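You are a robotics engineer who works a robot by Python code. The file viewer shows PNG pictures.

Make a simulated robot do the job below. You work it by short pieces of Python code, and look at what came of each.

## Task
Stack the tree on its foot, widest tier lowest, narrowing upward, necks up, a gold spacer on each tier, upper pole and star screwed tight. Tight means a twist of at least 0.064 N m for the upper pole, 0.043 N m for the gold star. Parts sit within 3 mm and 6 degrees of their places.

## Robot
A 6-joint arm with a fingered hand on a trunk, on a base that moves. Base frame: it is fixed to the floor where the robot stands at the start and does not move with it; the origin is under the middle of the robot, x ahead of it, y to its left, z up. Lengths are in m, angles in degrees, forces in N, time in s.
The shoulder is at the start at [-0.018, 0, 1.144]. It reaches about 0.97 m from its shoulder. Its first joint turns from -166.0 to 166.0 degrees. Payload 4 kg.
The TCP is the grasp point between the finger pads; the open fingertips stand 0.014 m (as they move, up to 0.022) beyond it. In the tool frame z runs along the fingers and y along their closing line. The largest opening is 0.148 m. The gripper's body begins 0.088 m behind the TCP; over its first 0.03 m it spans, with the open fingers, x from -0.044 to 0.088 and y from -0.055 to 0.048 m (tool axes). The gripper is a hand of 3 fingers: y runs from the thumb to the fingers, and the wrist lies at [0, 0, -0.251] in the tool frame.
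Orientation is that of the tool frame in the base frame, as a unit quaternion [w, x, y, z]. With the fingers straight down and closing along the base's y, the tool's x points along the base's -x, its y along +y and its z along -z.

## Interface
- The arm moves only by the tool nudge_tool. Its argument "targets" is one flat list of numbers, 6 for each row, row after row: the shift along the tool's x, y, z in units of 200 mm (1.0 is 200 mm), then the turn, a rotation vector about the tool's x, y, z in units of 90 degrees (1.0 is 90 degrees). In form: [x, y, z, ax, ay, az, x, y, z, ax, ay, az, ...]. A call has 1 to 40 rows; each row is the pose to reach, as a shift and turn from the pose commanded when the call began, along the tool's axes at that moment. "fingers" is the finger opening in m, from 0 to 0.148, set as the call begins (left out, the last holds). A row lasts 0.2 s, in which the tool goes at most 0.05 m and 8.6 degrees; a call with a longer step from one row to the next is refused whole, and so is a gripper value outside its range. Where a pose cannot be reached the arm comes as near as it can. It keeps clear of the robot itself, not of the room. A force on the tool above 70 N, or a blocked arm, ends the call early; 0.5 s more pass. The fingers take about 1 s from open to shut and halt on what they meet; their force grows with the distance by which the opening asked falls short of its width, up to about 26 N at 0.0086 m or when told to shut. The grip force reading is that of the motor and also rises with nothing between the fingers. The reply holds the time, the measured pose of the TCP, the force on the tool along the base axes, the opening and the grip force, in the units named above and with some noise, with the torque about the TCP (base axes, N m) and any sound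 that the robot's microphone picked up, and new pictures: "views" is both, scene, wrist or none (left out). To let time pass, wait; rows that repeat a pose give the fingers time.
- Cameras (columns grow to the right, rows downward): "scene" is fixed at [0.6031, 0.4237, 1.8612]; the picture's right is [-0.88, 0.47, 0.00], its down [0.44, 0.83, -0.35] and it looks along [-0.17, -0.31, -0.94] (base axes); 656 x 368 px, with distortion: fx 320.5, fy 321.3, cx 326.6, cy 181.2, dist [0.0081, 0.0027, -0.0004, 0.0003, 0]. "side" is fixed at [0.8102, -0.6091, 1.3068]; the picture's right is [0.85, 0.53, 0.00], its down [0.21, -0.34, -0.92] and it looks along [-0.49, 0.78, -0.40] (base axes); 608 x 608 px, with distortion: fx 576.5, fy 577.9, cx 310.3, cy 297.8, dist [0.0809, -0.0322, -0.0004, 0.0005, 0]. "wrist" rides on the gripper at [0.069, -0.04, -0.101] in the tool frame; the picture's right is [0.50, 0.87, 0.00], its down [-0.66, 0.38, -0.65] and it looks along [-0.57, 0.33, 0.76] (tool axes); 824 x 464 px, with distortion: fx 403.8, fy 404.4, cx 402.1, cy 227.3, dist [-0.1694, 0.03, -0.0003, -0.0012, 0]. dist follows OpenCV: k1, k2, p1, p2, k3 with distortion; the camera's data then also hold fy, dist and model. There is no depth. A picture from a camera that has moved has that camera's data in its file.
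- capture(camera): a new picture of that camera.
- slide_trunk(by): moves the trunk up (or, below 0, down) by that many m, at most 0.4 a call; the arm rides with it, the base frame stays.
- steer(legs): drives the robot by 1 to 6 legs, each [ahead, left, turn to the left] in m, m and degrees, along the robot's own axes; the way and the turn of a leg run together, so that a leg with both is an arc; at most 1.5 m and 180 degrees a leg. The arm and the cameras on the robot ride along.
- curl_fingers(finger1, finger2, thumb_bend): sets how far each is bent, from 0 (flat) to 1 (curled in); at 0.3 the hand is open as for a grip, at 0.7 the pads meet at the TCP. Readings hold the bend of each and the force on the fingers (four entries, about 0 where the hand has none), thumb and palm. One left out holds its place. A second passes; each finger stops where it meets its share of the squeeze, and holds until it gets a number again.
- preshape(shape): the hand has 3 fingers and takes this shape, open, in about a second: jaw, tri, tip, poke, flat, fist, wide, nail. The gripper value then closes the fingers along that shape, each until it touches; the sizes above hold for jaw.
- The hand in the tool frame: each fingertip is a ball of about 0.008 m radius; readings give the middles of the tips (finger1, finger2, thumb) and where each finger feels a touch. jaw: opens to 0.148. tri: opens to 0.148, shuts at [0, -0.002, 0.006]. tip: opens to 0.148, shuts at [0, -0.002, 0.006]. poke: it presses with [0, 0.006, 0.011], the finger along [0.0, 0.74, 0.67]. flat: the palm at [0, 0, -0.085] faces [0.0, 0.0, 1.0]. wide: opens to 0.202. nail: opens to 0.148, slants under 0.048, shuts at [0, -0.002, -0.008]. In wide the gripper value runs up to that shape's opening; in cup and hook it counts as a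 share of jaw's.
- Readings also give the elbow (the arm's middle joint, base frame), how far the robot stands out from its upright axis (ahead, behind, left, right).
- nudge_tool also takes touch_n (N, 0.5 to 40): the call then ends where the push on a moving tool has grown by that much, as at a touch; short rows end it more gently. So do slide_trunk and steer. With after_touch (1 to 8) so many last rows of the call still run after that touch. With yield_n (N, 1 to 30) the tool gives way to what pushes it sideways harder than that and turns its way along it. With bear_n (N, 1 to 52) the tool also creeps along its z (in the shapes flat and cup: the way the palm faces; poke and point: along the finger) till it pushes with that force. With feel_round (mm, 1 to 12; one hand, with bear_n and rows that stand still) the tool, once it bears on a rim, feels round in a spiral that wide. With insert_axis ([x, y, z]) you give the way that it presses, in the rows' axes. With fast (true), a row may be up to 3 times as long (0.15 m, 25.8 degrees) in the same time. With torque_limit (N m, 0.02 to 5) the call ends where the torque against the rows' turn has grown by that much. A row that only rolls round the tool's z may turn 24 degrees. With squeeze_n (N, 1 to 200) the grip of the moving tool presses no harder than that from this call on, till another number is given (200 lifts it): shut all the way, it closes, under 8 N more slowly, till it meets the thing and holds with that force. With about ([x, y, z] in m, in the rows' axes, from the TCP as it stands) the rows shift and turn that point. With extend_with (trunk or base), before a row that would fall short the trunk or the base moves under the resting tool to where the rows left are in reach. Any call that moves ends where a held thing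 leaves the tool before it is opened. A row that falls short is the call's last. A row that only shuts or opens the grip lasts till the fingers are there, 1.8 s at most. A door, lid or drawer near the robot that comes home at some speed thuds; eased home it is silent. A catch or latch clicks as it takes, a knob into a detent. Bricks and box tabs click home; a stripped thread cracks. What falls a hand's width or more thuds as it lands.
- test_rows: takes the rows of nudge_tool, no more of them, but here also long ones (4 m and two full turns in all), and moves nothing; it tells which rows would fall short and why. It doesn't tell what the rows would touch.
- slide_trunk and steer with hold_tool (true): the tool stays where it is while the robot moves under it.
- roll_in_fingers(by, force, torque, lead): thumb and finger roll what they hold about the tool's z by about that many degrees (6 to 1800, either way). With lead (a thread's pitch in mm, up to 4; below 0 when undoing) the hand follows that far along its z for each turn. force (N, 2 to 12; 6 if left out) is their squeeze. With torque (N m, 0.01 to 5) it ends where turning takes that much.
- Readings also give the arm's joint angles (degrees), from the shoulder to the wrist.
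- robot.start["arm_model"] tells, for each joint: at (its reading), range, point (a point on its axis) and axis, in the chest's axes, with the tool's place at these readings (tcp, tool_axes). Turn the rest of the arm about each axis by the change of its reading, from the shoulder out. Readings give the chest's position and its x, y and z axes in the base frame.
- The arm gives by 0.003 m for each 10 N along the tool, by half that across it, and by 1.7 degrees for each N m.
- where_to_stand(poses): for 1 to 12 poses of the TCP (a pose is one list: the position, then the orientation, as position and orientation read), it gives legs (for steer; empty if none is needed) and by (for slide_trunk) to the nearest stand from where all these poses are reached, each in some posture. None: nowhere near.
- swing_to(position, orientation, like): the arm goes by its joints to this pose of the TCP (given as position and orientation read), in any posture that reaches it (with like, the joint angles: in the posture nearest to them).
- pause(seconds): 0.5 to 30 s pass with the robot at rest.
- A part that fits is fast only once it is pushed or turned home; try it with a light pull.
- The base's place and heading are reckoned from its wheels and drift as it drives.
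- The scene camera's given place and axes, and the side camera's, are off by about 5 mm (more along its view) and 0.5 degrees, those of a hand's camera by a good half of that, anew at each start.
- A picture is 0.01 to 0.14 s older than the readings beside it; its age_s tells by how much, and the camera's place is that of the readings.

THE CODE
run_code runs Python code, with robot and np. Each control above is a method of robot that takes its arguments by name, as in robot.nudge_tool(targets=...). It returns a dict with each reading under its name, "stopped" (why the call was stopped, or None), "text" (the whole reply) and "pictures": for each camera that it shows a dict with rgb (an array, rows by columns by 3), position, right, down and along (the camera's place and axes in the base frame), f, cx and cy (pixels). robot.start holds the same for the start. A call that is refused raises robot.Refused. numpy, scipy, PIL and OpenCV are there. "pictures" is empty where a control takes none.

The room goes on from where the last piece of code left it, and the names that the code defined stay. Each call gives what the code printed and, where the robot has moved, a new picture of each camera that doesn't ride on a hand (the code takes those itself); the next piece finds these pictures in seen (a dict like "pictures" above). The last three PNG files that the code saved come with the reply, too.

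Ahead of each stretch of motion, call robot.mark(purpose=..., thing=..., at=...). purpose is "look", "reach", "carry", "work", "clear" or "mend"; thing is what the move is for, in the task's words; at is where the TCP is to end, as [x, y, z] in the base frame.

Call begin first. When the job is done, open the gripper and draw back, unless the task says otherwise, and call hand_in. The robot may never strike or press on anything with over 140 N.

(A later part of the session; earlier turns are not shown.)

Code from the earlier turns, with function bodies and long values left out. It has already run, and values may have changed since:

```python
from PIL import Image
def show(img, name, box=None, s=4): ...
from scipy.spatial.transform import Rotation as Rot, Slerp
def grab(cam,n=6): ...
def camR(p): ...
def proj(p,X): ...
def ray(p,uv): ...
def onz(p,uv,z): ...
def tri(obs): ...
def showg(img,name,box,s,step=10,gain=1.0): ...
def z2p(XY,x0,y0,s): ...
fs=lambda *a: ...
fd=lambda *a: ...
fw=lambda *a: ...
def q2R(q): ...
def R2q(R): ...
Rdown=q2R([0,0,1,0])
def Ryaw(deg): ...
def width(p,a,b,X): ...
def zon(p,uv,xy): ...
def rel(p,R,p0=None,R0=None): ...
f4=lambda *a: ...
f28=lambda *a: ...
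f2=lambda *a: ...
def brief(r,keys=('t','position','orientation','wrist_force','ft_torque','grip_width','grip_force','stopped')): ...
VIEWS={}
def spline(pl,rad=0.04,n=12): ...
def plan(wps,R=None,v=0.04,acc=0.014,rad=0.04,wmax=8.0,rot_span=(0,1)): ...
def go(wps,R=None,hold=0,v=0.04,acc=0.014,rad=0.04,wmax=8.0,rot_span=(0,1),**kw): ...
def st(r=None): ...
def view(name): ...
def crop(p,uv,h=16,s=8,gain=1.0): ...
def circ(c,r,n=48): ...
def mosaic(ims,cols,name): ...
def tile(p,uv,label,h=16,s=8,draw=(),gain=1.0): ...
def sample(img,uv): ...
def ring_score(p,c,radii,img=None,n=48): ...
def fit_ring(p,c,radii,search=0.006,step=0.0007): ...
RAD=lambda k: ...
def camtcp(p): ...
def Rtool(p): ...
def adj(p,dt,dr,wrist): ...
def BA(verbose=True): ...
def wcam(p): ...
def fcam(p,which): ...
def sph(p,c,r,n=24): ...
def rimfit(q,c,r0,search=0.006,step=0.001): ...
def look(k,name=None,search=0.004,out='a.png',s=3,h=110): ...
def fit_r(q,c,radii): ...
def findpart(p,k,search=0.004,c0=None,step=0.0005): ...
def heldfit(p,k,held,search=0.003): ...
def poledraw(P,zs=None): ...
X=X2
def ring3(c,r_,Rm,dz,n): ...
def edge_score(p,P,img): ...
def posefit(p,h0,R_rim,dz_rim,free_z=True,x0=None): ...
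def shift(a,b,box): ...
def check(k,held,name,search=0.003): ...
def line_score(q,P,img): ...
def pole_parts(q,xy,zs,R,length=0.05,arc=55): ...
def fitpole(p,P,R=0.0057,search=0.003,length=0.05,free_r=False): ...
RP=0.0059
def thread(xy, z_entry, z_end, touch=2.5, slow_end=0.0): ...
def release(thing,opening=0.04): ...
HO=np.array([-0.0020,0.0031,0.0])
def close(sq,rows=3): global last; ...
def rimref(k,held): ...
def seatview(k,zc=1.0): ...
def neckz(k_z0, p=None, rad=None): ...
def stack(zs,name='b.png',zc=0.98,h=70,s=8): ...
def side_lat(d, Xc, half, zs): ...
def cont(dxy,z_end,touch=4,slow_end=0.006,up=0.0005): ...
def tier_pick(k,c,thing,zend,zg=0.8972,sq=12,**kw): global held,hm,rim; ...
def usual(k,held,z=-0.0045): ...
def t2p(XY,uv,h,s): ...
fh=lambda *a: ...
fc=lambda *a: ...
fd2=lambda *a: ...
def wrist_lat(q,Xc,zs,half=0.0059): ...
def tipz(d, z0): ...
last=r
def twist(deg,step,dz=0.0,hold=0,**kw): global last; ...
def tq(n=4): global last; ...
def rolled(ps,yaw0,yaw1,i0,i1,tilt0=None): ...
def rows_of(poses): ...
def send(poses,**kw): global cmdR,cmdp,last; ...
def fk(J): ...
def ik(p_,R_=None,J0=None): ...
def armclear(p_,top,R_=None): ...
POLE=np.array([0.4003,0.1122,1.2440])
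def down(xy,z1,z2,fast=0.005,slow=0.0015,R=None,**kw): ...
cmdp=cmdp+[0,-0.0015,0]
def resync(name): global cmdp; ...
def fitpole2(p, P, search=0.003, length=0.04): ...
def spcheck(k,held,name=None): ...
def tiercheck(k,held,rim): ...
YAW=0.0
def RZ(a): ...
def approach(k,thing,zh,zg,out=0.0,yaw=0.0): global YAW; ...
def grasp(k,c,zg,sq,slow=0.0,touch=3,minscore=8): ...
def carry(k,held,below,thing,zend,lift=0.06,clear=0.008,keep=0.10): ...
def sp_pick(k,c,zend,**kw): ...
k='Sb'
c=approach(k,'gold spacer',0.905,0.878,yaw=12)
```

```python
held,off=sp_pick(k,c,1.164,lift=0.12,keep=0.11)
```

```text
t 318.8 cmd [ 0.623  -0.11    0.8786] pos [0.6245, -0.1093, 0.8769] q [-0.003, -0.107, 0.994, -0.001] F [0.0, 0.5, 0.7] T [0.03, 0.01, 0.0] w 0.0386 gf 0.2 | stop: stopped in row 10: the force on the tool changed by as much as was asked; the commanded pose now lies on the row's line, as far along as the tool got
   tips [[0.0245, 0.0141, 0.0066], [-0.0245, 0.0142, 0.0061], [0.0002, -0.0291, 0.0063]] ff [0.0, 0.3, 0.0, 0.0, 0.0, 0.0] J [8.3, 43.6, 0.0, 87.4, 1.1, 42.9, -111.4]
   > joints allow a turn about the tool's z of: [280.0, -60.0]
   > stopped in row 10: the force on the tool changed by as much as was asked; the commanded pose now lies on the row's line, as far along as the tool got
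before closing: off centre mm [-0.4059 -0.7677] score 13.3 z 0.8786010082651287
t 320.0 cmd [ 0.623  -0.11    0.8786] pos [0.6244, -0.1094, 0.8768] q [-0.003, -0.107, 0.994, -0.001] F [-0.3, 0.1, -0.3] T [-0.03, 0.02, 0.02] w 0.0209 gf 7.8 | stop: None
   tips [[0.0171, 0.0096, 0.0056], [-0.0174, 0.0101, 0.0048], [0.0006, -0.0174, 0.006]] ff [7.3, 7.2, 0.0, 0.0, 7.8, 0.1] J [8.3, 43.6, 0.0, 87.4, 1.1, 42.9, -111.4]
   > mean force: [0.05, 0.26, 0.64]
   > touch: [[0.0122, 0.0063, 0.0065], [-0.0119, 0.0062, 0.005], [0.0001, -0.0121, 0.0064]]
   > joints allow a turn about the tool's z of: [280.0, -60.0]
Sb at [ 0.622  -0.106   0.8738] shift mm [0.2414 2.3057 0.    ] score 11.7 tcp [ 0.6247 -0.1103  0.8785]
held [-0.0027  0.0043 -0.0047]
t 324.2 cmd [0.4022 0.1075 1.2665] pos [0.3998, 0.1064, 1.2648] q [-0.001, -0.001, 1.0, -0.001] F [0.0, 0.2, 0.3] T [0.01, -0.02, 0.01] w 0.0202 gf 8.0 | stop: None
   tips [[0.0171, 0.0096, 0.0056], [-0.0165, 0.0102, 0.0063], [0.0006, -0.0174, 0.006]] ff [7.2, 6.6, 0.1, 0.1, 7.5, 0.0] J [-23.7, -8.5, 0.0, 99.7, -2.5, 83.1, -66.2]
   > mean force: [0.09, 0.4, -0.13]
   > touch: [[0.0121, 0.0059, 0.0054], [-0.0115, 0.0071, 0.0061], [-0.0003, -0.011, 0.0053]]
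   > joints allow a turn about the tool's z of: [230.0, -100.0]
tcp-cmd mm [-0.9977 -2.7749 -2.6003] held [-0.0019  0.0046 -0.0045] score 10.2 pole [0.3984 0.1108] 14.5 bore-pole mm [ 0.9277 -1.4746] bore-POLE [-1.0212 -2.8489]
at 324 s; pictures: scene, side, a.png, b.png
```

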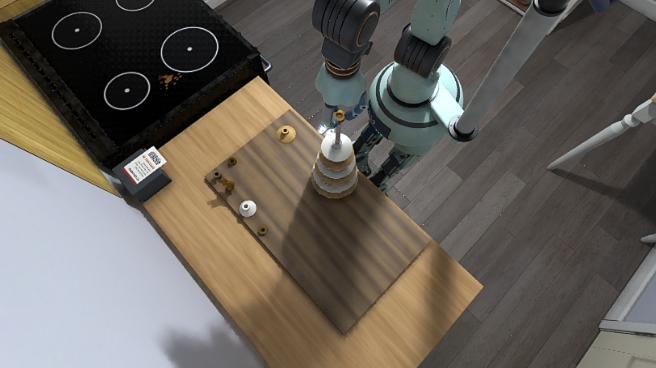

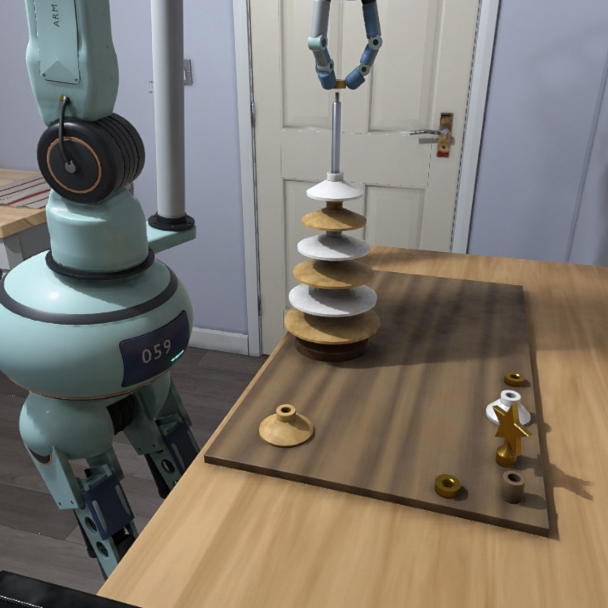

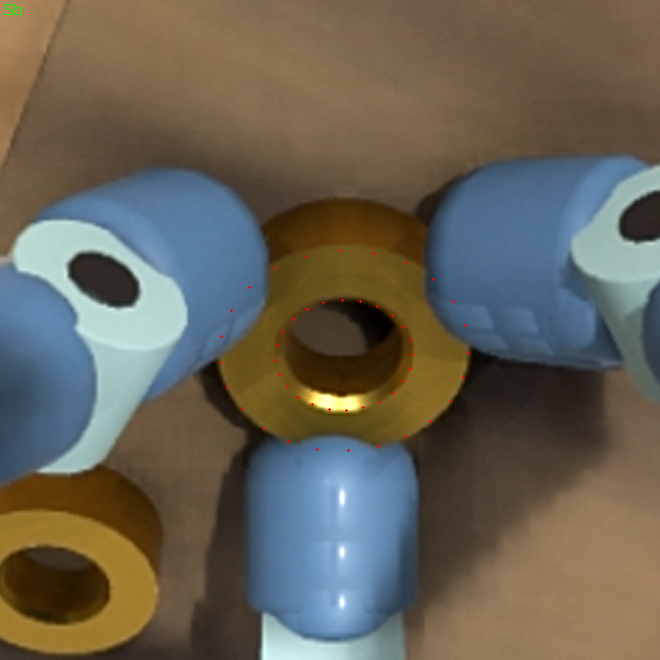

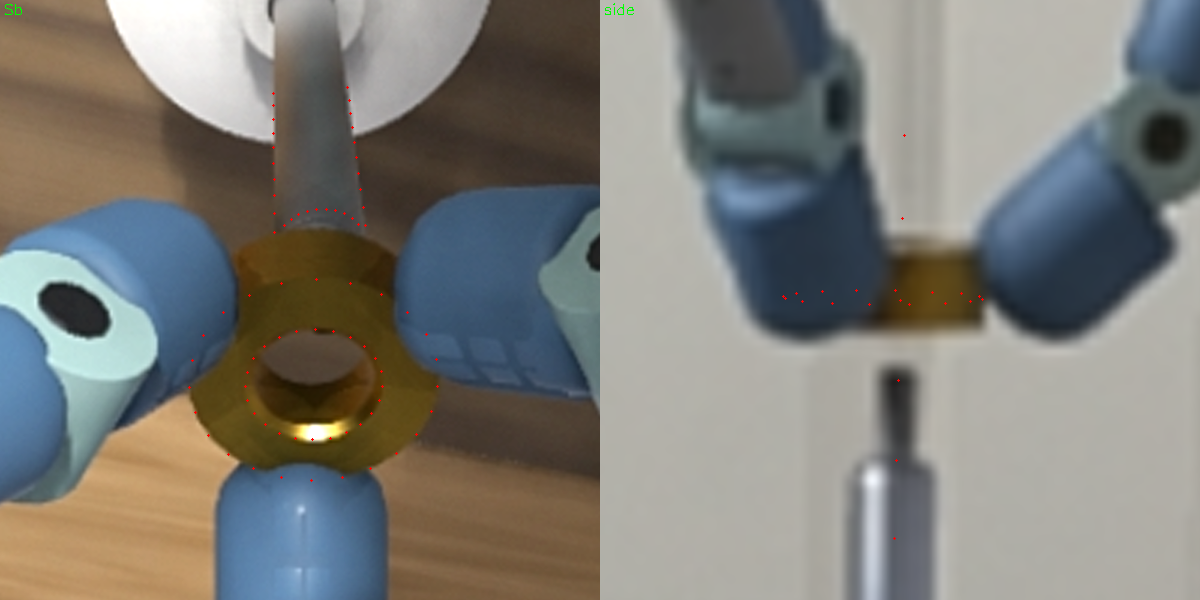

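```python
cmdp=cmdp+[-0.001,-0.002,-0.0018]
r=thread(cmdp[:2]+[0.0007,0.0023],1.2323+0.0145,1.1645,touch=3.5)
seatview(k,1.17)
```

```text
t 328.9 cmd [0.4019 0.1078 1.1645] pos [0.4033, 0.1096, 1.1647] q [-0.002, -0.001, 1.0, -0.001] F [-1.0, -1.3, 1.0] T [-0.01, 0.01, 0.01] w 0.0214 gf 8.0 | stop: None
   tips [[0.0165, 0.0094, 0.0058], [-0.0173, 0.0094, 0.0053], [0.0, -0.0185, 0.0062]] ff [7.2, 6.1, 0.0, 0.1, 9.3, 0.0] J [-23.5, -5.6, 0.0, 113.3, -2.7, 66.7, -65.7]
   > touch: [[0.0129, 0.0051, 0.007], [-0.0121, 0.0059, 0.0058], [-0.0004, -0.0126, 0.0062]]
   > joints allow a turn about the tool's z of: [230.0, -100.0]
tcp [0.4029 0.1095 1.1662]
at 329 s; pictures: scene, side, a.png
```

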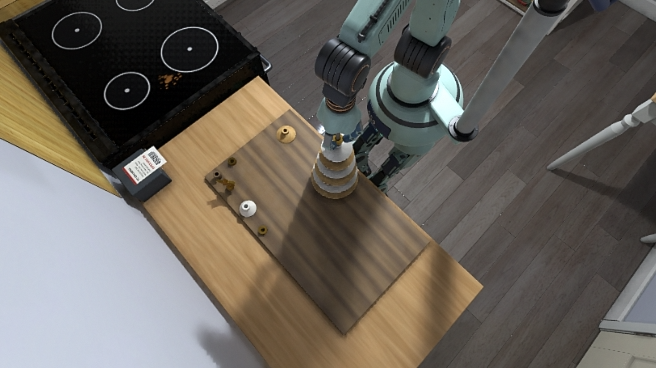

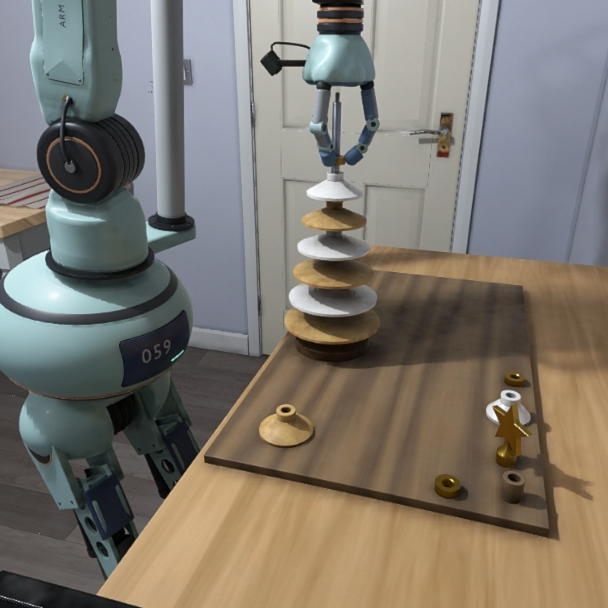

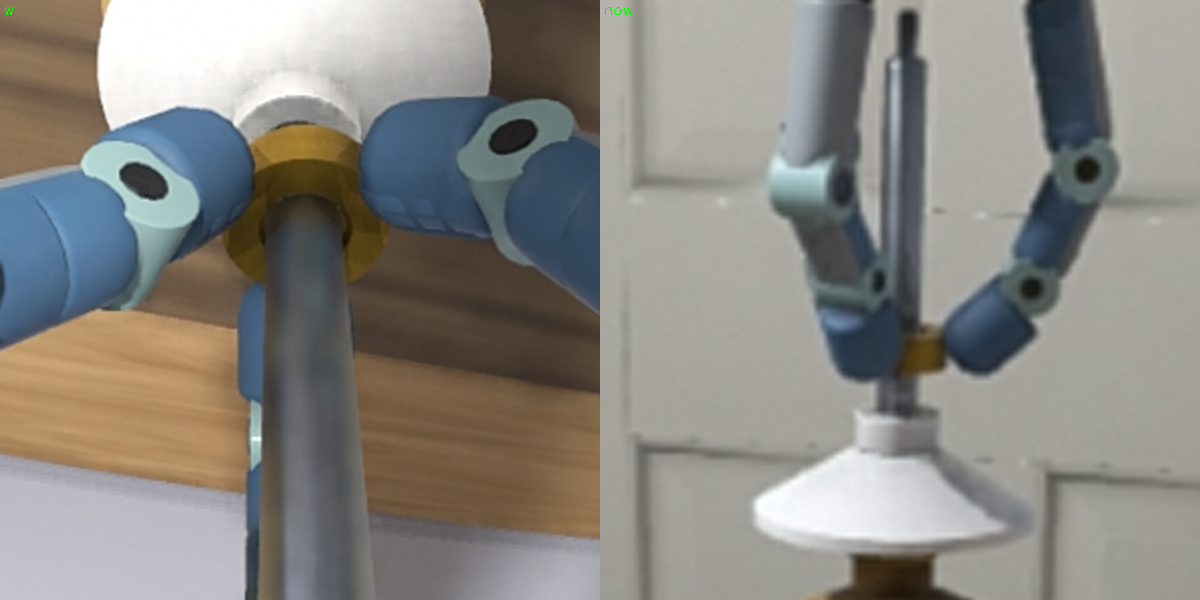

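```python
cmdp=cmdp+[0.0007,0.0012,0.001]
release('gold spacer')
stack([1.139,1.149],zc=1.14,h=45,name='c.png')
def resync(name):
    global cmdp
    t=camtcp(VIEWS[name]); m=0.5*(t+np.array(last['position'])+[0,0,0.001]); cmdp=cmdp+0.4*(m-cmdp)
k='T7'; c=approach(k,'seventh tier',0.922,0.897)
```

```text
released: w 0.0406 F [0.2, 0.0, 0.2] []
t 334.6 cmd [ 0.4693 -0.1208  0.922 ] pos [0.4701, -0.1227, 0.9208] q [-0.002, -0.001, 1.0, 0.0] F [0.5, 0.0, -0.7] T [0.01, 0.0, 0.0] w 0.0399 gf 0.1 | stop: None
   tips [[0.024, 0.0142, 0.0057], [-0.0238, 0.0134, 0.0061], [-0.0003, -0.028, 0.0065]] ff [0.0, 0.0, 0.0, 0.0, 0.0, 0.1] J [13.3, 23.3, 0.0, 120.4, 2.9, 30.3, -105.8]
   > mean force: [-0.11, -0.31, 0.01]
   > joints allow a turn about the tool's z of: [280.0, -60.0]
T7 at [ 0.4685 -0.1165  0.8946] shift mm [0.6662 0.7037 0.    ] score 18.7 tcp [ 0.4706 -0.122   0.9221]
at 335 s; pictures: scene, side, c.png, a.png
```

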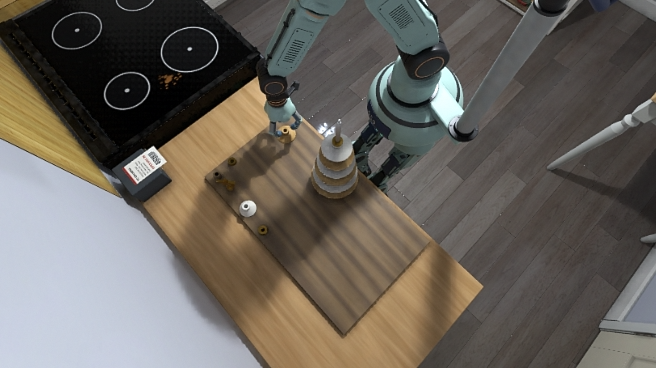

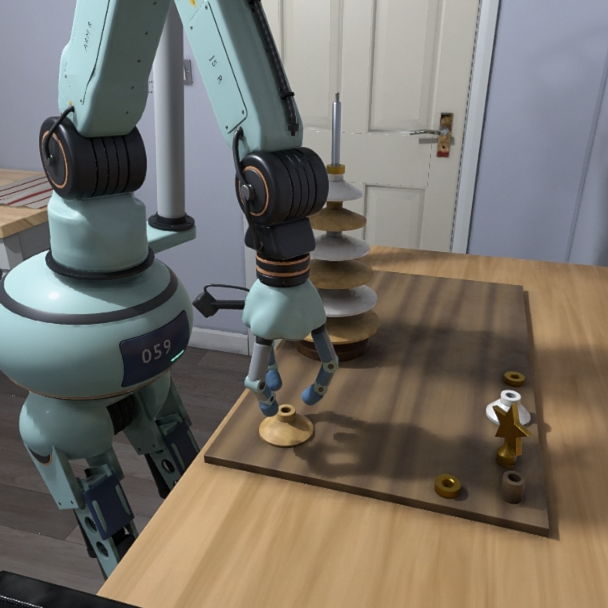

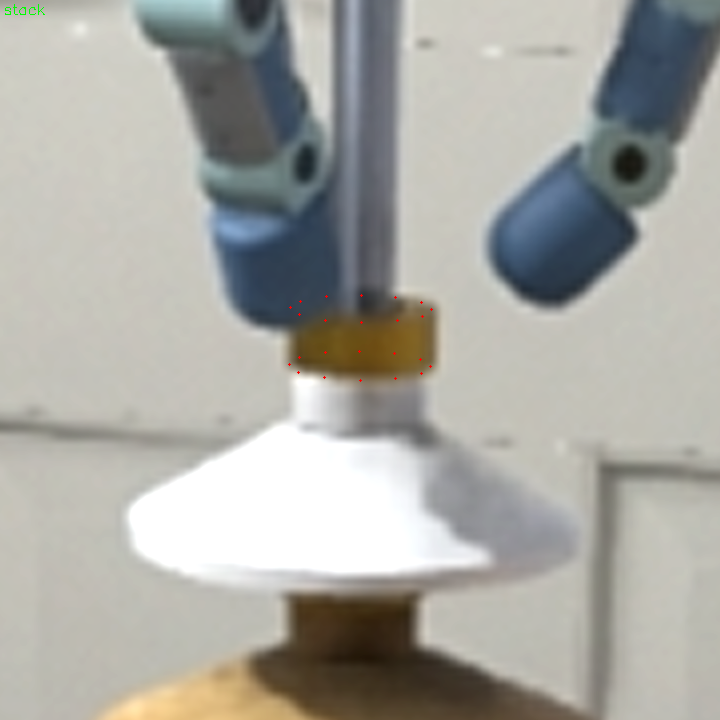

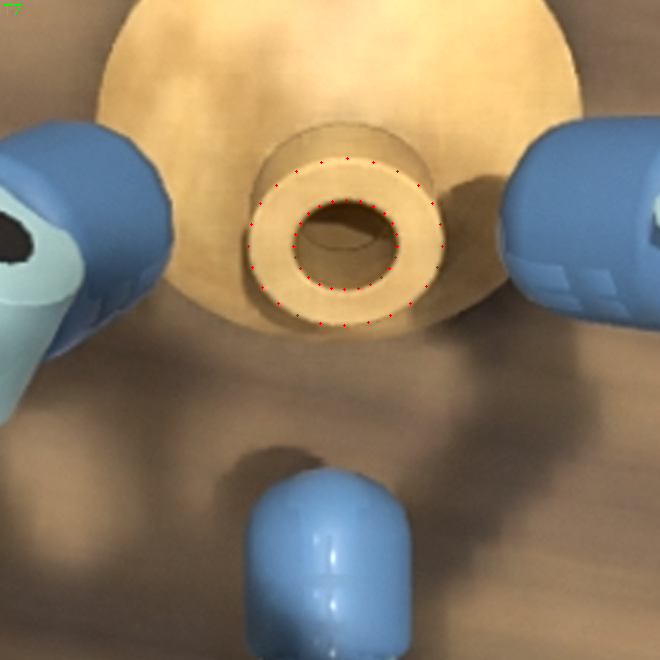

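```python
def carry(k,held,below,thing,zend,lift=0.06,clear=0.008,keep=0.10):
    hov=np.array([POLE[0]-held[0],POLE[1]-held[1],POLE[2]+below+clear])
    robot.mark(purpose='carry',thing=thing,at=[float(hov[0]),float(hov[1]),float(zend)])
    a=cmdp.copy(); dv=hov[:2]-a[:2]; D=np.linalg.norm(dv); u=dv/D
    wps=[[a[0],a[1],a[2]+lift],[*(hov[:2]-u*keep),hov[2]+0.020],[*(hov[:2]-u*0.004),hov[2]+0.016],hov+[0,0,0.006]]
    ps=plan(wps,R=Rdown,rad=[0.04,0.04,0.012],acc=0.009,rot_span=(0.1,0.8))
    ps+=[(hov+[0,0,dz],Rdown) for dz in (0.004,0.002,0.001,0)]
    r=send(ps); st(); return hov
tier_pick(k,c,'seventh tier',1.183,zg=0.8967,lift=0.12,keep=0.10)
```

```text
t 336.1 cmd [ 0.4696 -0.1195  0.8967] pos [0.4688, -0.1188, 0.896] q [-0.002, -0.001, 1.0, 0.0] F [-0.7, 0.0, 0.1] T [0.02, -0.02, 0.0] w 0.0399 gf 0.0 | stop: None
   tips [[0.024, 0.0142, 0.0057], [-0.0238, 0.0134, 0.0061], [-0.0003, -0.028, 0.0065]] ff [0.0, 0.0, 0.1, 0.0, 0.0, 0.0] J [12.7, 26.5, 0.0, 120.7, 3.1, 26.8, -105.6]
   > joints allow a turn about the tool's z of: [270.0, -60.0]
before closing: off centre mm [-1.004  -1.2997] score 17.3 z 0.8962205154161066
t 337.9 cmd [ 0.4696 -0.1195  0.8967] pos [0.4687, -0.1188, 0.8962] q [-0.002, -0.001, 1.0, -0.001] F [1.0, -0.1, -0.4] T [-0.01, -0.03, 0.01] w 0.0196 gf 11.8 | stop: None
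   tips [[0.015, 0.0077, 0.0045], [-0.0148, 0.0097, 0.0054], [0.0005, -0.0157, 0.0051]] ff [9.8, 11.2, 0.0, 0.0, 10.3, 0.0] J [12.7, 26.5, 0.0, 120.7, 3.1, 26.8, -105.6]
   > mean force: [0.16, -0.24, 0.32]
   > touch: [[0.0109, 0.007, 0.0054], [-0.0105, 0.006, 0.0047], [-0.0011, -0.0105, 0.0045]]
   > joints allow a turn about the tool's z of: [270.0, -60.0]
T7 at [ 0.4686 -0.1148  0.8946] shift mm [1.4116 2.9272 0.    ] score 14.8 tcp [ 0.47   -0.1195  0.8964]
held [-0.0014  0.0047 -0.0018]
rim (np.float32(5.8111315), np.float64(0.034100000000000005), np.float64(-0.0275))
t 342.5 cmd [0.4017 0.1075 1.2855] pos [0.4018, 0.1084, 1.2842] q [-0.002, -0.001, 1.0, 0.0] F [-0.1, -0.1, -0.5] T [-0.01, -0.02, 0.0] w 0.019 gf 7.9 | stop: None
   tips [[0.013, 0.0087, 0.0053], [-0.0168, 0.0078, 0.0064], [0.0005, -0.0157, 0.0051]] ff [6.3, 9.0, 0.1, 0.0, 6.9, 0.0] J [-24.2, -8.2, 0.0, 96.3, -2.5, 86.2, -65.9]
   > touch: [[0.0089, 0.0084, 0.005], [-0.0124, 0.0063, 0.0054], [-0.0022, -0.0105, 0.0052]]
   > joints allow a turn about the tool's z of: [230.0, -100.0]
tcp-cmd mm [-0.0576  0.4822 -1.1571] neck shift [ 0.4003 -0.0935] tilt [-0.3485  1.0565] score 22.3 bore-pole mm [-0.1183  0.2367]
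side: tier [1.1285 1.3328] [67.819  68.2049] pole [0.7525 0.8451 0.7789]
wrist: pole at z [1.128 1.118 1.108] [ 2.1503 -0.7628  0.6952] [ 9.5538 16.8464 14.9765] tier 0.2630320615952892
at 343 s; pictures: scene, side, a.png
```

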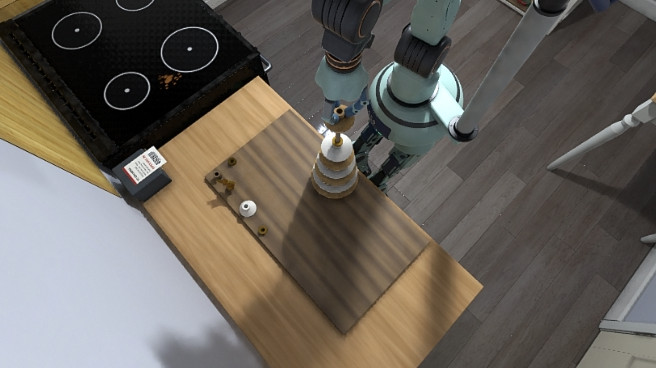

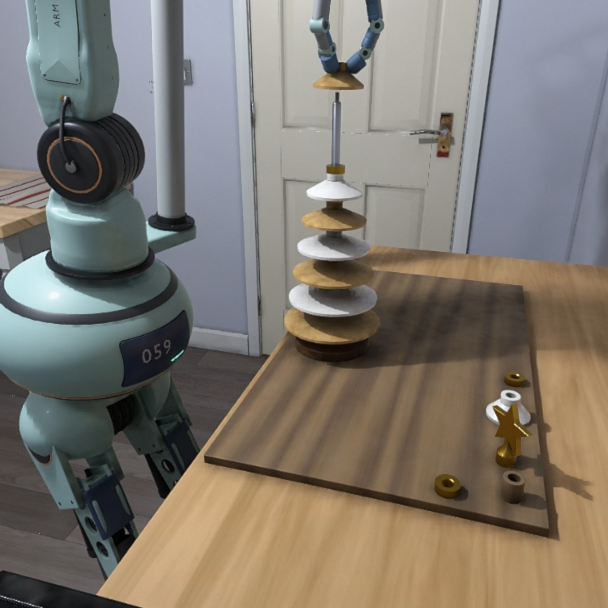

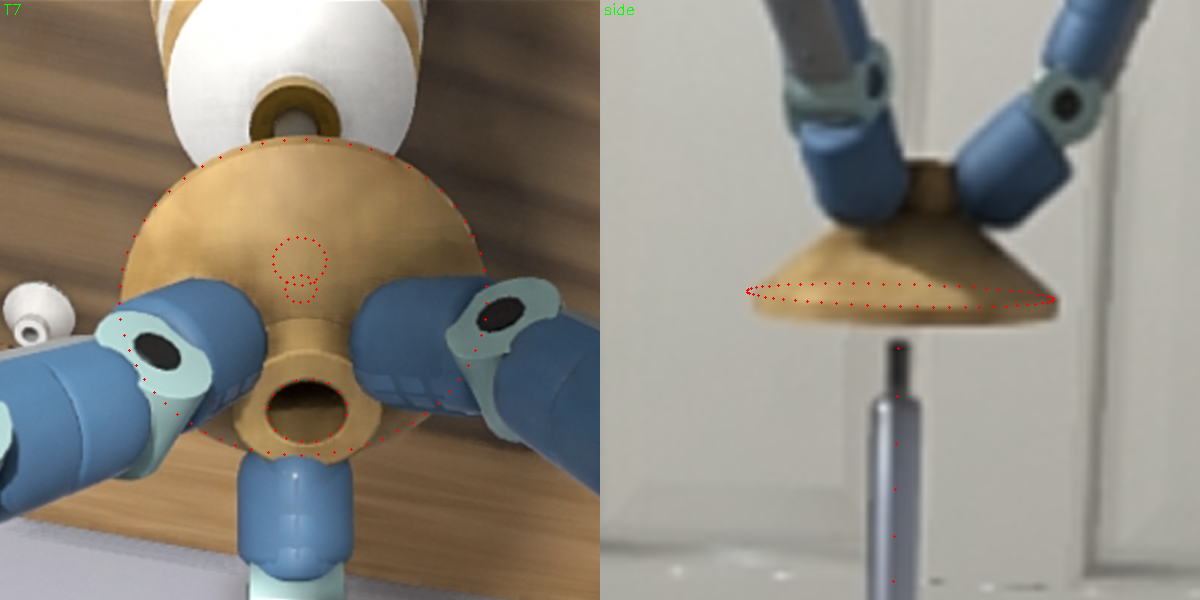

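```python
r=thread(cmdp[:2]+[-0.0003,-0.0002],1.2323+0.0335,1.179,touch=3.5,slow_end=0.007)
seatview(k,1.18)
```

```text
t 348.5 cmd [0.4014 0.1073 1.1813] pos [0.4022, 0.1095, 1.1818] q [-0.001, -0.001, 1.0, 0.0] F [-0.5, -1.2, 1.4] T [-0.02, -0.02, -0.01] w 0.019 gf 10.3 | stop: stopped in row 27: the force on the tool changed by as much as was asked; the commanded pose now lies on the row's line, as far along as the tool got
   tips [[0.0149, 0.0092, 0.0045], [-0.0149, 0.009, 0.0049], [0.0001, -0.0144, 0.0057]] ff [7.5, 10.8, 0.1, 0.1, 9.0, 0.0] J [-23.4, -6.6, 0.0, 111.6, -2.6, 69.3, -65.9]
   > touch: [[0.0086, 0.0068, 0.0051], [-0.0112, 0.006, 0.0057], [-0.0013, -0.0102, 0.0063]]
   > joints allow a turn about the tool's z of: [230.0, -100.0]
   > stopped in row 27: the force on the tool changed by as much as was asked; the commanded pose now lies on the row's line, as far along as the tool got
tcp [0.4016 0.1084 1.1813]
at 348 s; pictures: scene, side, a.png
```

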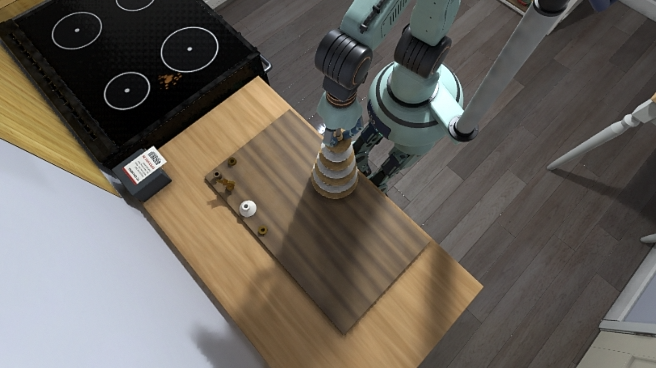

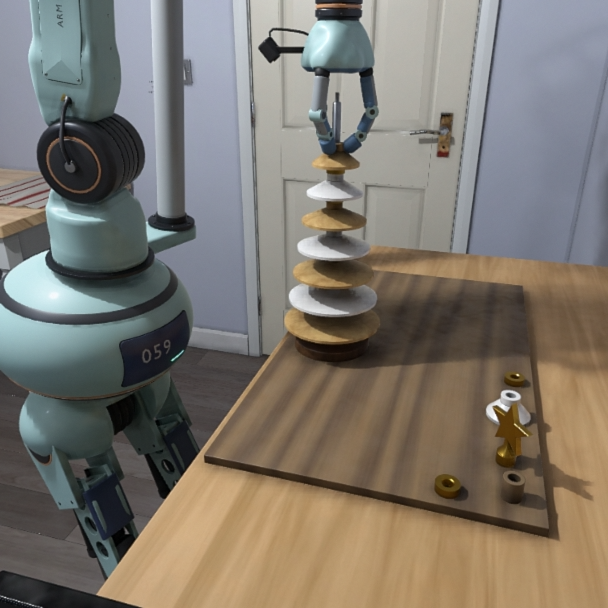

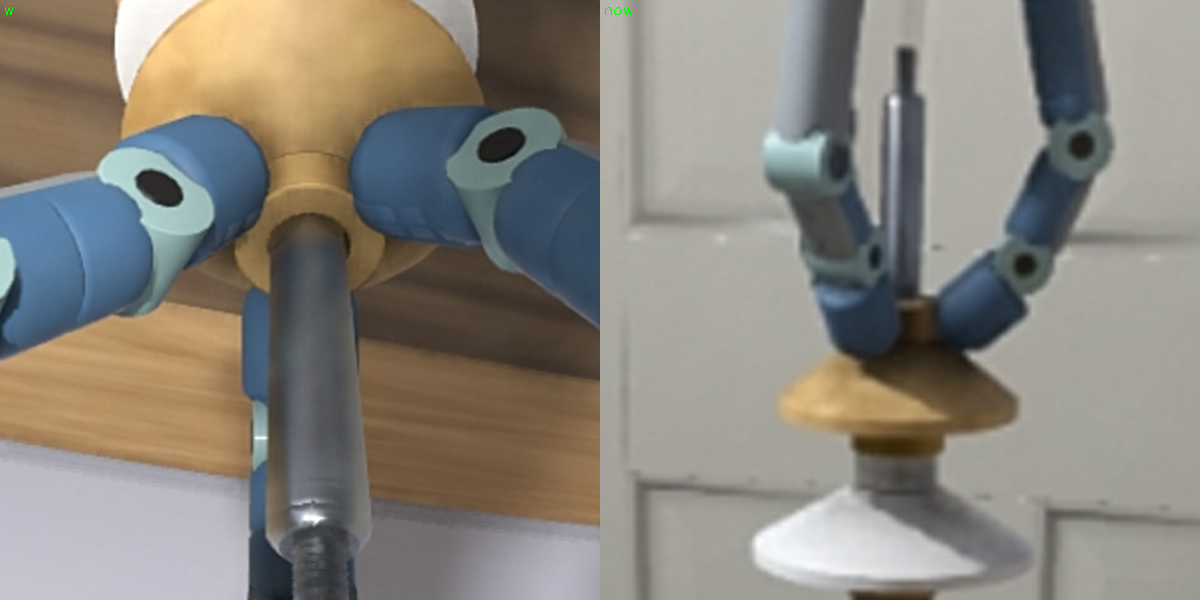

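```python
release('seventh tier')
k='Sc'; c=approach(k,'gold spacer',0.905,0.878,yaw=-20)
```

```text
released: w 0.0418 F [-0.6, 0.5, 0.0] []
t 354.1 cmd [ 0.6736 -0.1125  0.905 ] pos [0.674, -0.1102, 0.9062] q [-0.001, 0.172, 0.985, 0.0] F [0.2, 0.8, -0.1] T [0.01, -0.03, 0.04] w 0.0423 gf 0.0 | stop: None
   tips [[0.024, 0.0139, 0.0051], [-0.0243, 0.0129, 0.0051], [0.0001, -0.0282, 0.0062]] ff [0.0, 0.0, 0.0, 0.1, 0.0, 0.1] J [7.8, 47.5, 0.0, 73.3, 1.1, 53.0, -78.6]
   > mean force: [0.28, 0.22, -0.31]
   > joints allow a turn about the tool's z of: [250.0, -90.0]
Sc at [ 0.6733 -0.1065  0.8737] shift mm [0.0629 1.8471 0.    ] score 12.6 tcp [ 0.673  -0.1098  0.9073]
at 354 s; pictures: scene, side, a.png
```

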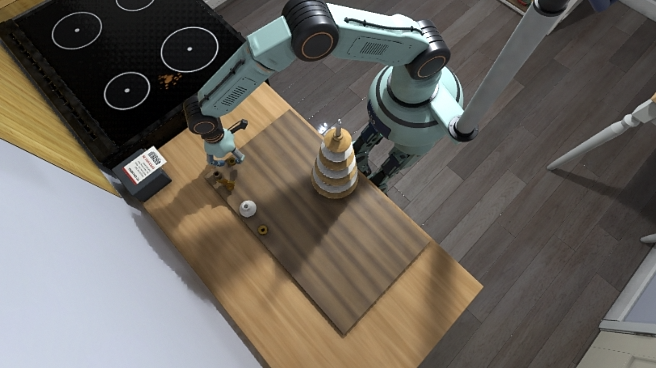

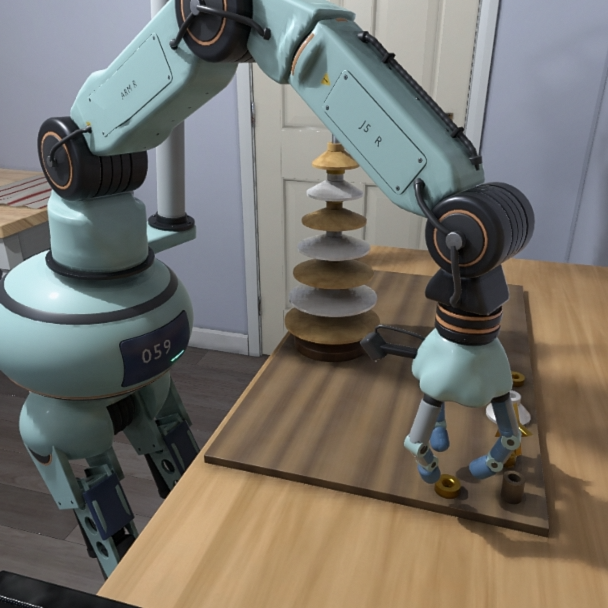

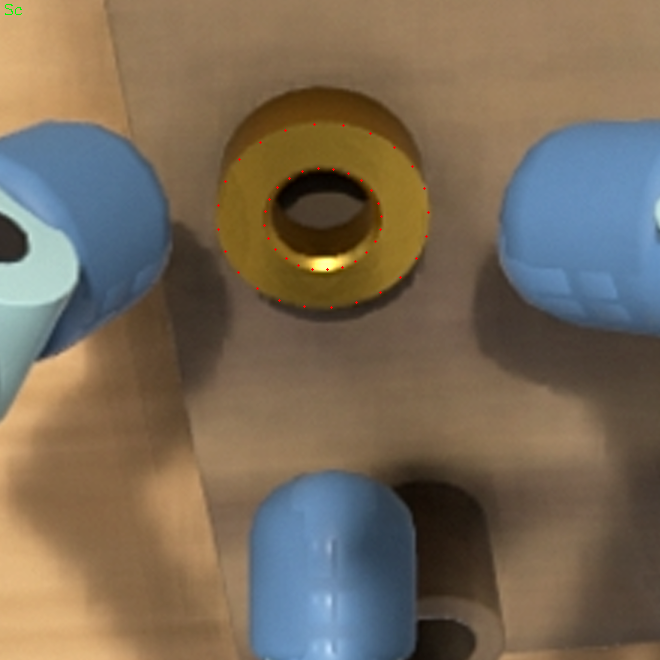

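```python
held,off=sp_pick(k,c,1.1945,lift=0.12,keep=0.11)
```

```text
t 356.7 cmd [ 0.6745 -0.1117  0.8766] pos [0.6738, -0.1125, 0.8775] q [0.0, 0.172, 0.985, 0.0] F [0.3, 0.3, 0.4] T [-0.05, 0.01, 0.0] w 0.036 gf 6.3 | stop: stopped in row 10: the force on the tool changed by as much as was asked; the commanded pose now lies on the row's line, as far along as the tool got
   tips [[0.017, 0.0106, 0.003], [-0.0169, 0.0099, 0.0029], [0.0001, -0.0216, 0.0034]] ff [0.6, 0.7, 0.0, 0.1, 0.3, 0.0] J [7.9, 50.2, 0.0, 73.2, 1.1, 50.4, -78.7]
   > touch: [[0.0093, 0.0066, 0.0043], [-0.0115, 0.007, 0.0038], -]
   > joints allow a turn about the tool's z of: [250.0, -90.0]
   > stopped in row 10: the force on the tool changed by as much as was asked; the commanded pose now lies on the row's line, as far along as the tool got
before closing: off centre mm [-0.2965 -0.345 ] score 12.0 z 0.8765908215917615
t 357.4 cmd [ 0.6745 -0.1117  0.8766] pos [0.6738, -0.1126, 0.8779] q [0.0, 0.172, 0.985, 0.0] F [0.4, -0.2, 0.7] T [-0.01, 0.0, -0.02] w 0.0307 gf 7.7 | stop: None
   tips [[0.0164, 0.0094, 0.004], [-0.0163, 0.0085, 0.0045], [-0.0006, -0.0199, 0.0036]] ff [4.1, 4.2, 0.1, 0.0, 4.3, 0.0] J [7.9, 50.2, 0.0, 73.2, 1.1, 50.4, -78.7]
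   > mean force: [0.1, 0.05, 0.41]
   > touch: [[0.0094, 0.0069, 0.005], [-0.0114, 0.0063, 0.0055], [-0.0013, -0.0138, 0.0056]]
   > joints allow a turn about the tool's z of: [250.0, -90.0]
Sc at [ 0.6728 -0.1077  0.8737] shift mm [-0.1566 -0.2229  0.    ] score 11.5 tcp [ 0.6741 -0.1109  0.877 ]
held [-0.0013  0.0031 -0.0033]
t 362.4 cmd [0.4018 0.1092 1.2665] pos [0.4023, 0.1098, 1.267] q [-0.001, 0.001, 1.0, 0.001] F [-0.5, -0.2, -0.2] T [0.0, -0.03, 0.07] w 0.0288 gf 8.2 | stop: None
   tips [[0.0151, 0.0086, 0.0039], [-0.0163, 0.0085, 0.0045], [0.0003, -0.0188, 0.0055]] ff [4.4, 4.5, 0.0, 0.1, 3.5, 0.0] J [-24.2, -8.2, 0.0, 99.1, -2.5, 83.3, -65.6]
   > touch: [[0.0103, 0.008, 0.006], [-0.0105, 0.0071, 0.006], [-0.0014, -0.0127, 0.0061]]
   > joints allow a turn about the tool's z of: [230.0, -100.0]
tcp-cmd mm [ 0.9746 -0.2023  0.6469] held [-0.002   0.003  -0.0045] score 9.8 pole [0.4026 0.113 ] 14.2 bore-pole mm [-1.7513 -0.9709] bore-POLE [ 0.5109 -0.1276]
at 362 s; pictures: scene, side, a.png, b.png
```

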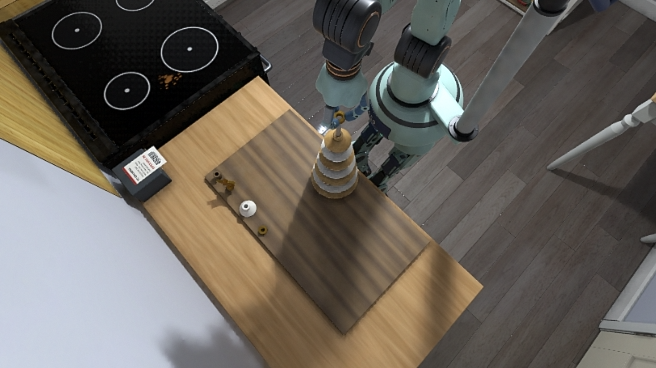

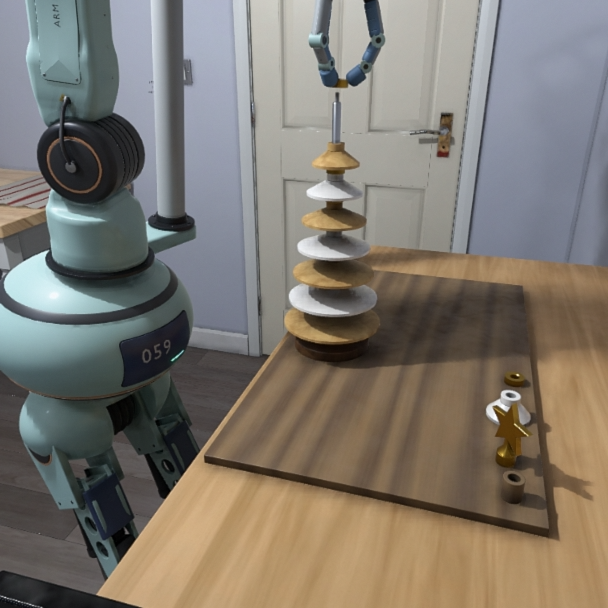

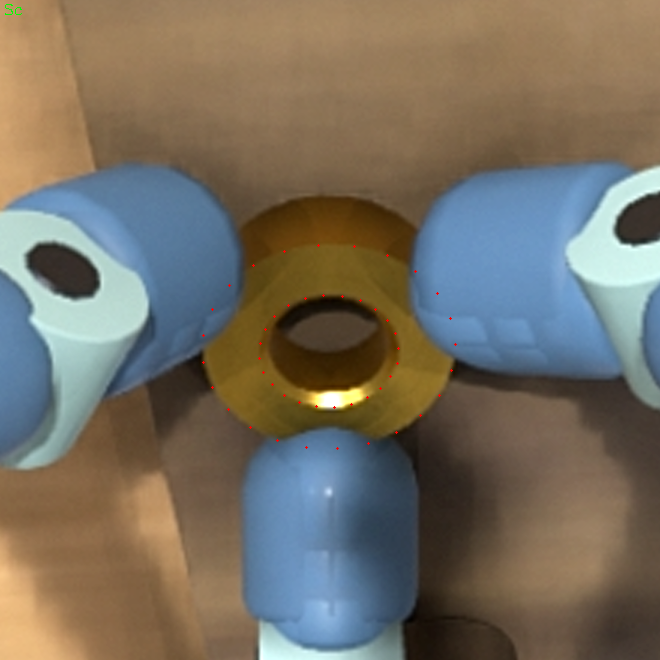

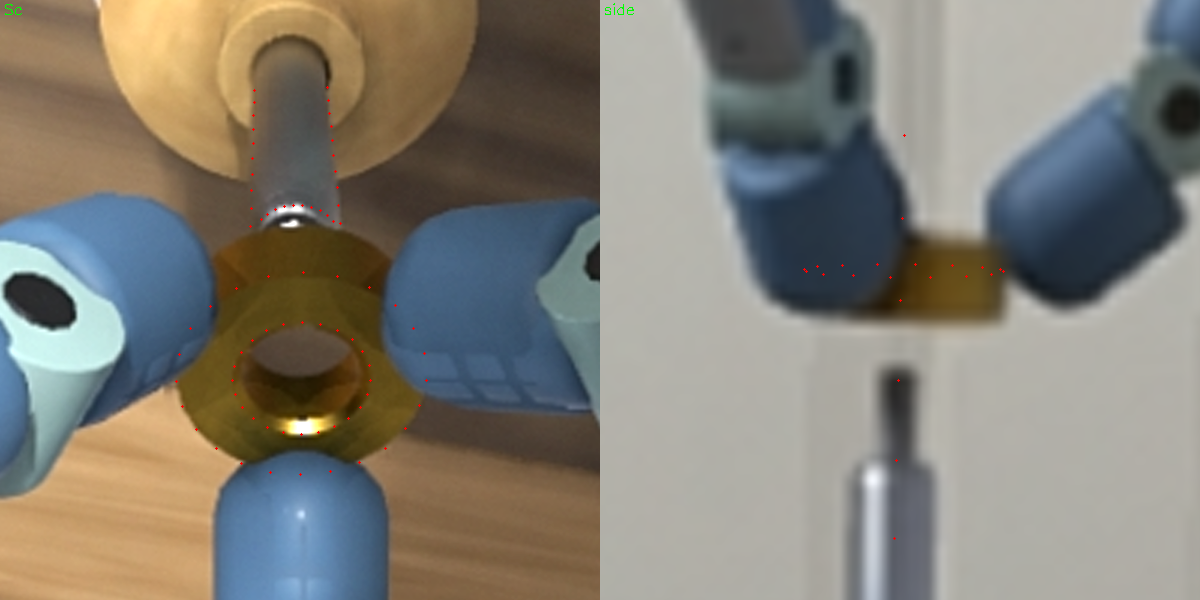

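```python
r=thread(cmdp[:2]+[-0.0006,-0.00035],1.2323+0.016,1.192,touch=3,slow_end=0.007)
seatview(k,1.19)
```

```text
t 366.5 cmd [0.4012 0.1089 1.2   ] pos [0.4012, 0.1087, 1.1992] q [-0.001, 0.001, 1.0, 0.002] F [-0.4, 0.4, 2.6] T [-0.02, -0.05, -0.02] w 0.0252 gf 4.6 | stop: stopped in row 18: the force on the tool changed by as much as was asked; the commanded pose now lies on the row's line, as far along as the tool got
   tips [[0.0139, 0.0093, 0.0037], [-0.0135, 0.0088, 0.0033], [0.0003, -0.0188, 0.0055]] ff [2.4, 3.3, 0.0, 0.0, 1.8, 0.0] J [-23.6, -7.3, 0.0, 109.3, -2.5, 72.2, -65.8]
   > touch: [[0.0101, 0.0067, 0.008], [-0.0109, 0.0074, 0.0113], [-0.0029, -0.0136, 0.0087]]
   > joints allow a turn about the tool's z of: [230.0, -100.0]
   > stopped in row 18: the force on the tool changed by as much as was asked; the commanded pose now lies on the row's line, as far along as the tool got
tcp [0.4011 0.1098 1.2   ]
at 366 s; pictures: scene, side, a.png
```

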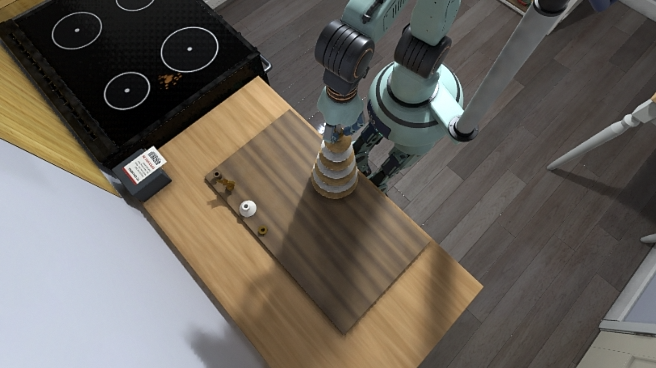

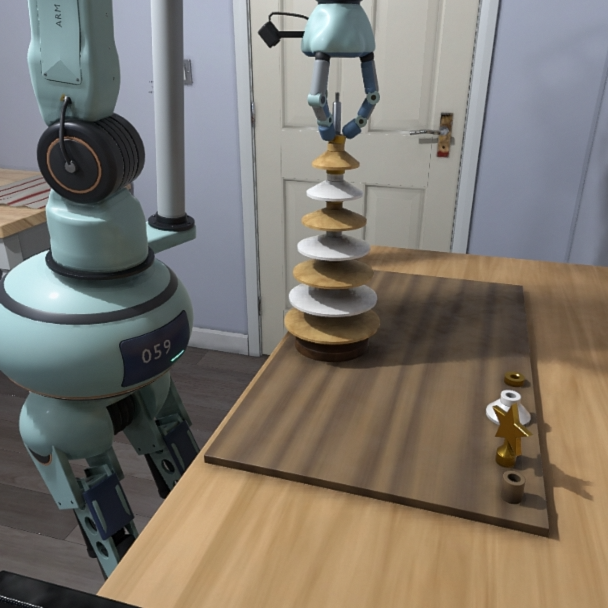

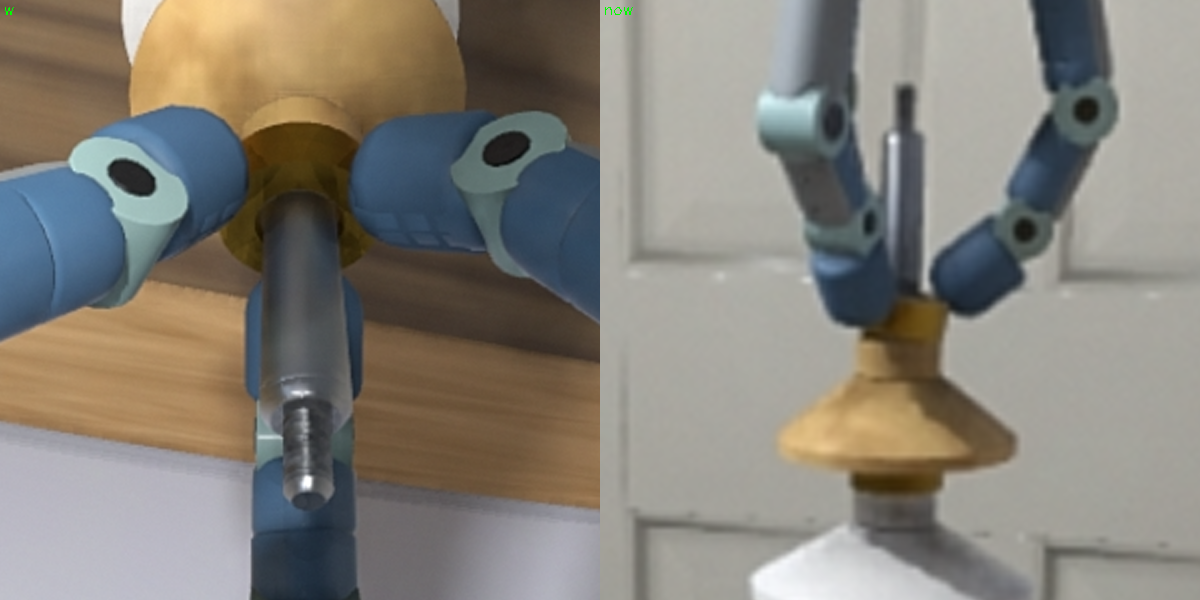

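```python
release('gold spacer')
stack([1.180,1.190],zc=1.19,h=40,s=10,name='c.png')
```

```text
released: w 0.0411 F [-0.3, 0.1, 0.2] []
at 368 s; pictures: scene, side, c.png
```

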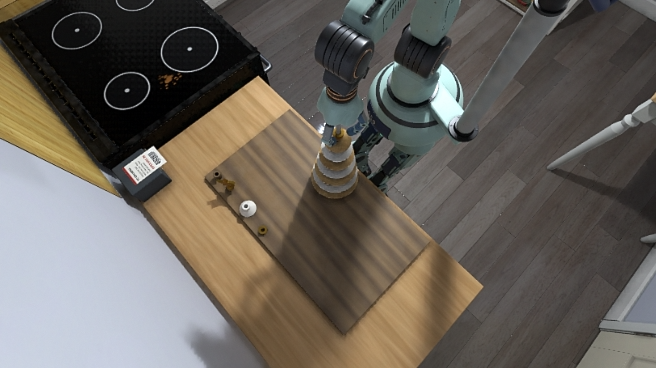

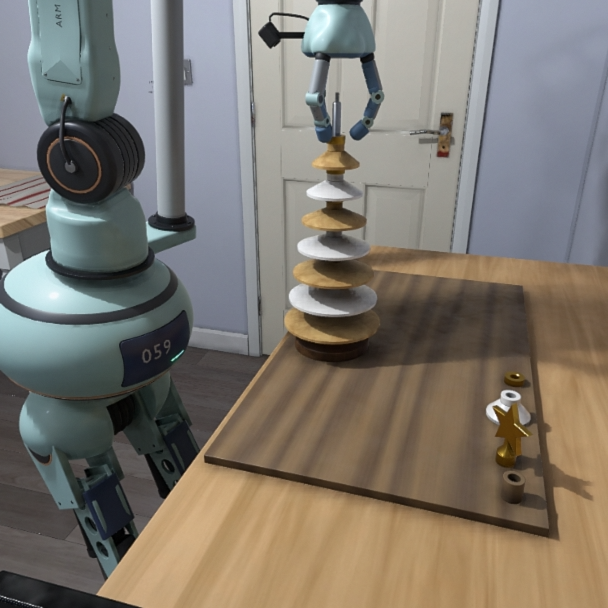

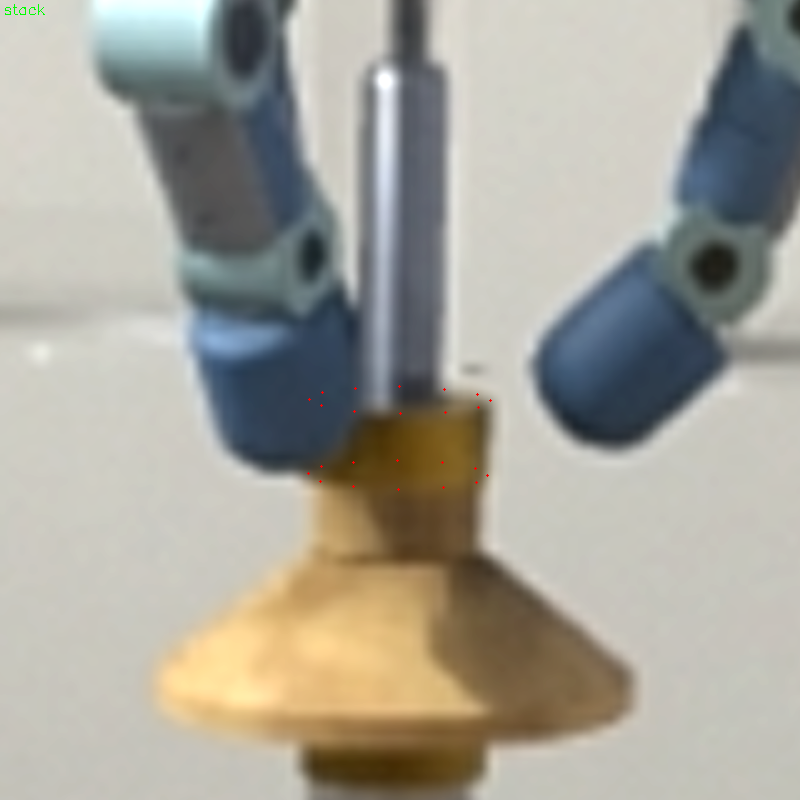

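```python
k='T8'; hv=np.array([X[k][0]+.002,X[k][1]-.003,0.922]); a=cmdp.copy(); u=(hv-a)[:2]/np.linalg.norm((hv-a)[:2])
ps=plan([[a[0],a[1],1.294],[*(a[:2]+u*0.19),1.269],hv+[0,0,0.06],hv-[0,0,0.025]],rad=[0.025,0.06,0.04],acc=0.009)
cl=[min(o[0] for o in armclear(p_,1.245)[2]) for p_,_ in ps]; print(np.round(cl,3))
if min(cl)>0.09:
    c=approach(k,'smallest tier',0.922,0.897,yaw=-25)
```

```text
[0.215 0.232 0.259 0.292 0.292 0.285 0.277 0.264 0.244 0.225 0.206 0.188 0.171 0.155 0.14  0.127 0.116 0.11  0.106 0.104]
t 372.0 cmd [0.6921 0.062  0.922 ] pos [0.6906, 0.0618, 0.9186] q [0.001, 0.217, 0.976, -0.003] F [1.0, -0.7, 0.4] T [0.0, 0.02, -0.02] w 0.0412 gf 0.0 | stop: None
   tips [[0.0246, 0.0142, 0.0062], [-0.0233, 0.0137, 0.006], [0.0001, -0.0275, 0.0052]] ff [0.0, 0.1, 0.1, 0.0, 0.0, 0.0] J [-8.2, 48.8, 0.0, 68.0, -1.5, 56.9, -56.1]
   > mean force: [-0.11, 0.53, -0.19]
   > joints allow a turn about the tool's z of: [230.0, -110.0]
T8 at [0.6915 0.0679 0.8947] shift mm [-0.5537  1.7167  0.    ] score 18.8 tcp [0.6892 0.0626 0.9212]
at 372 s; pictures: scene, side, a.png
```

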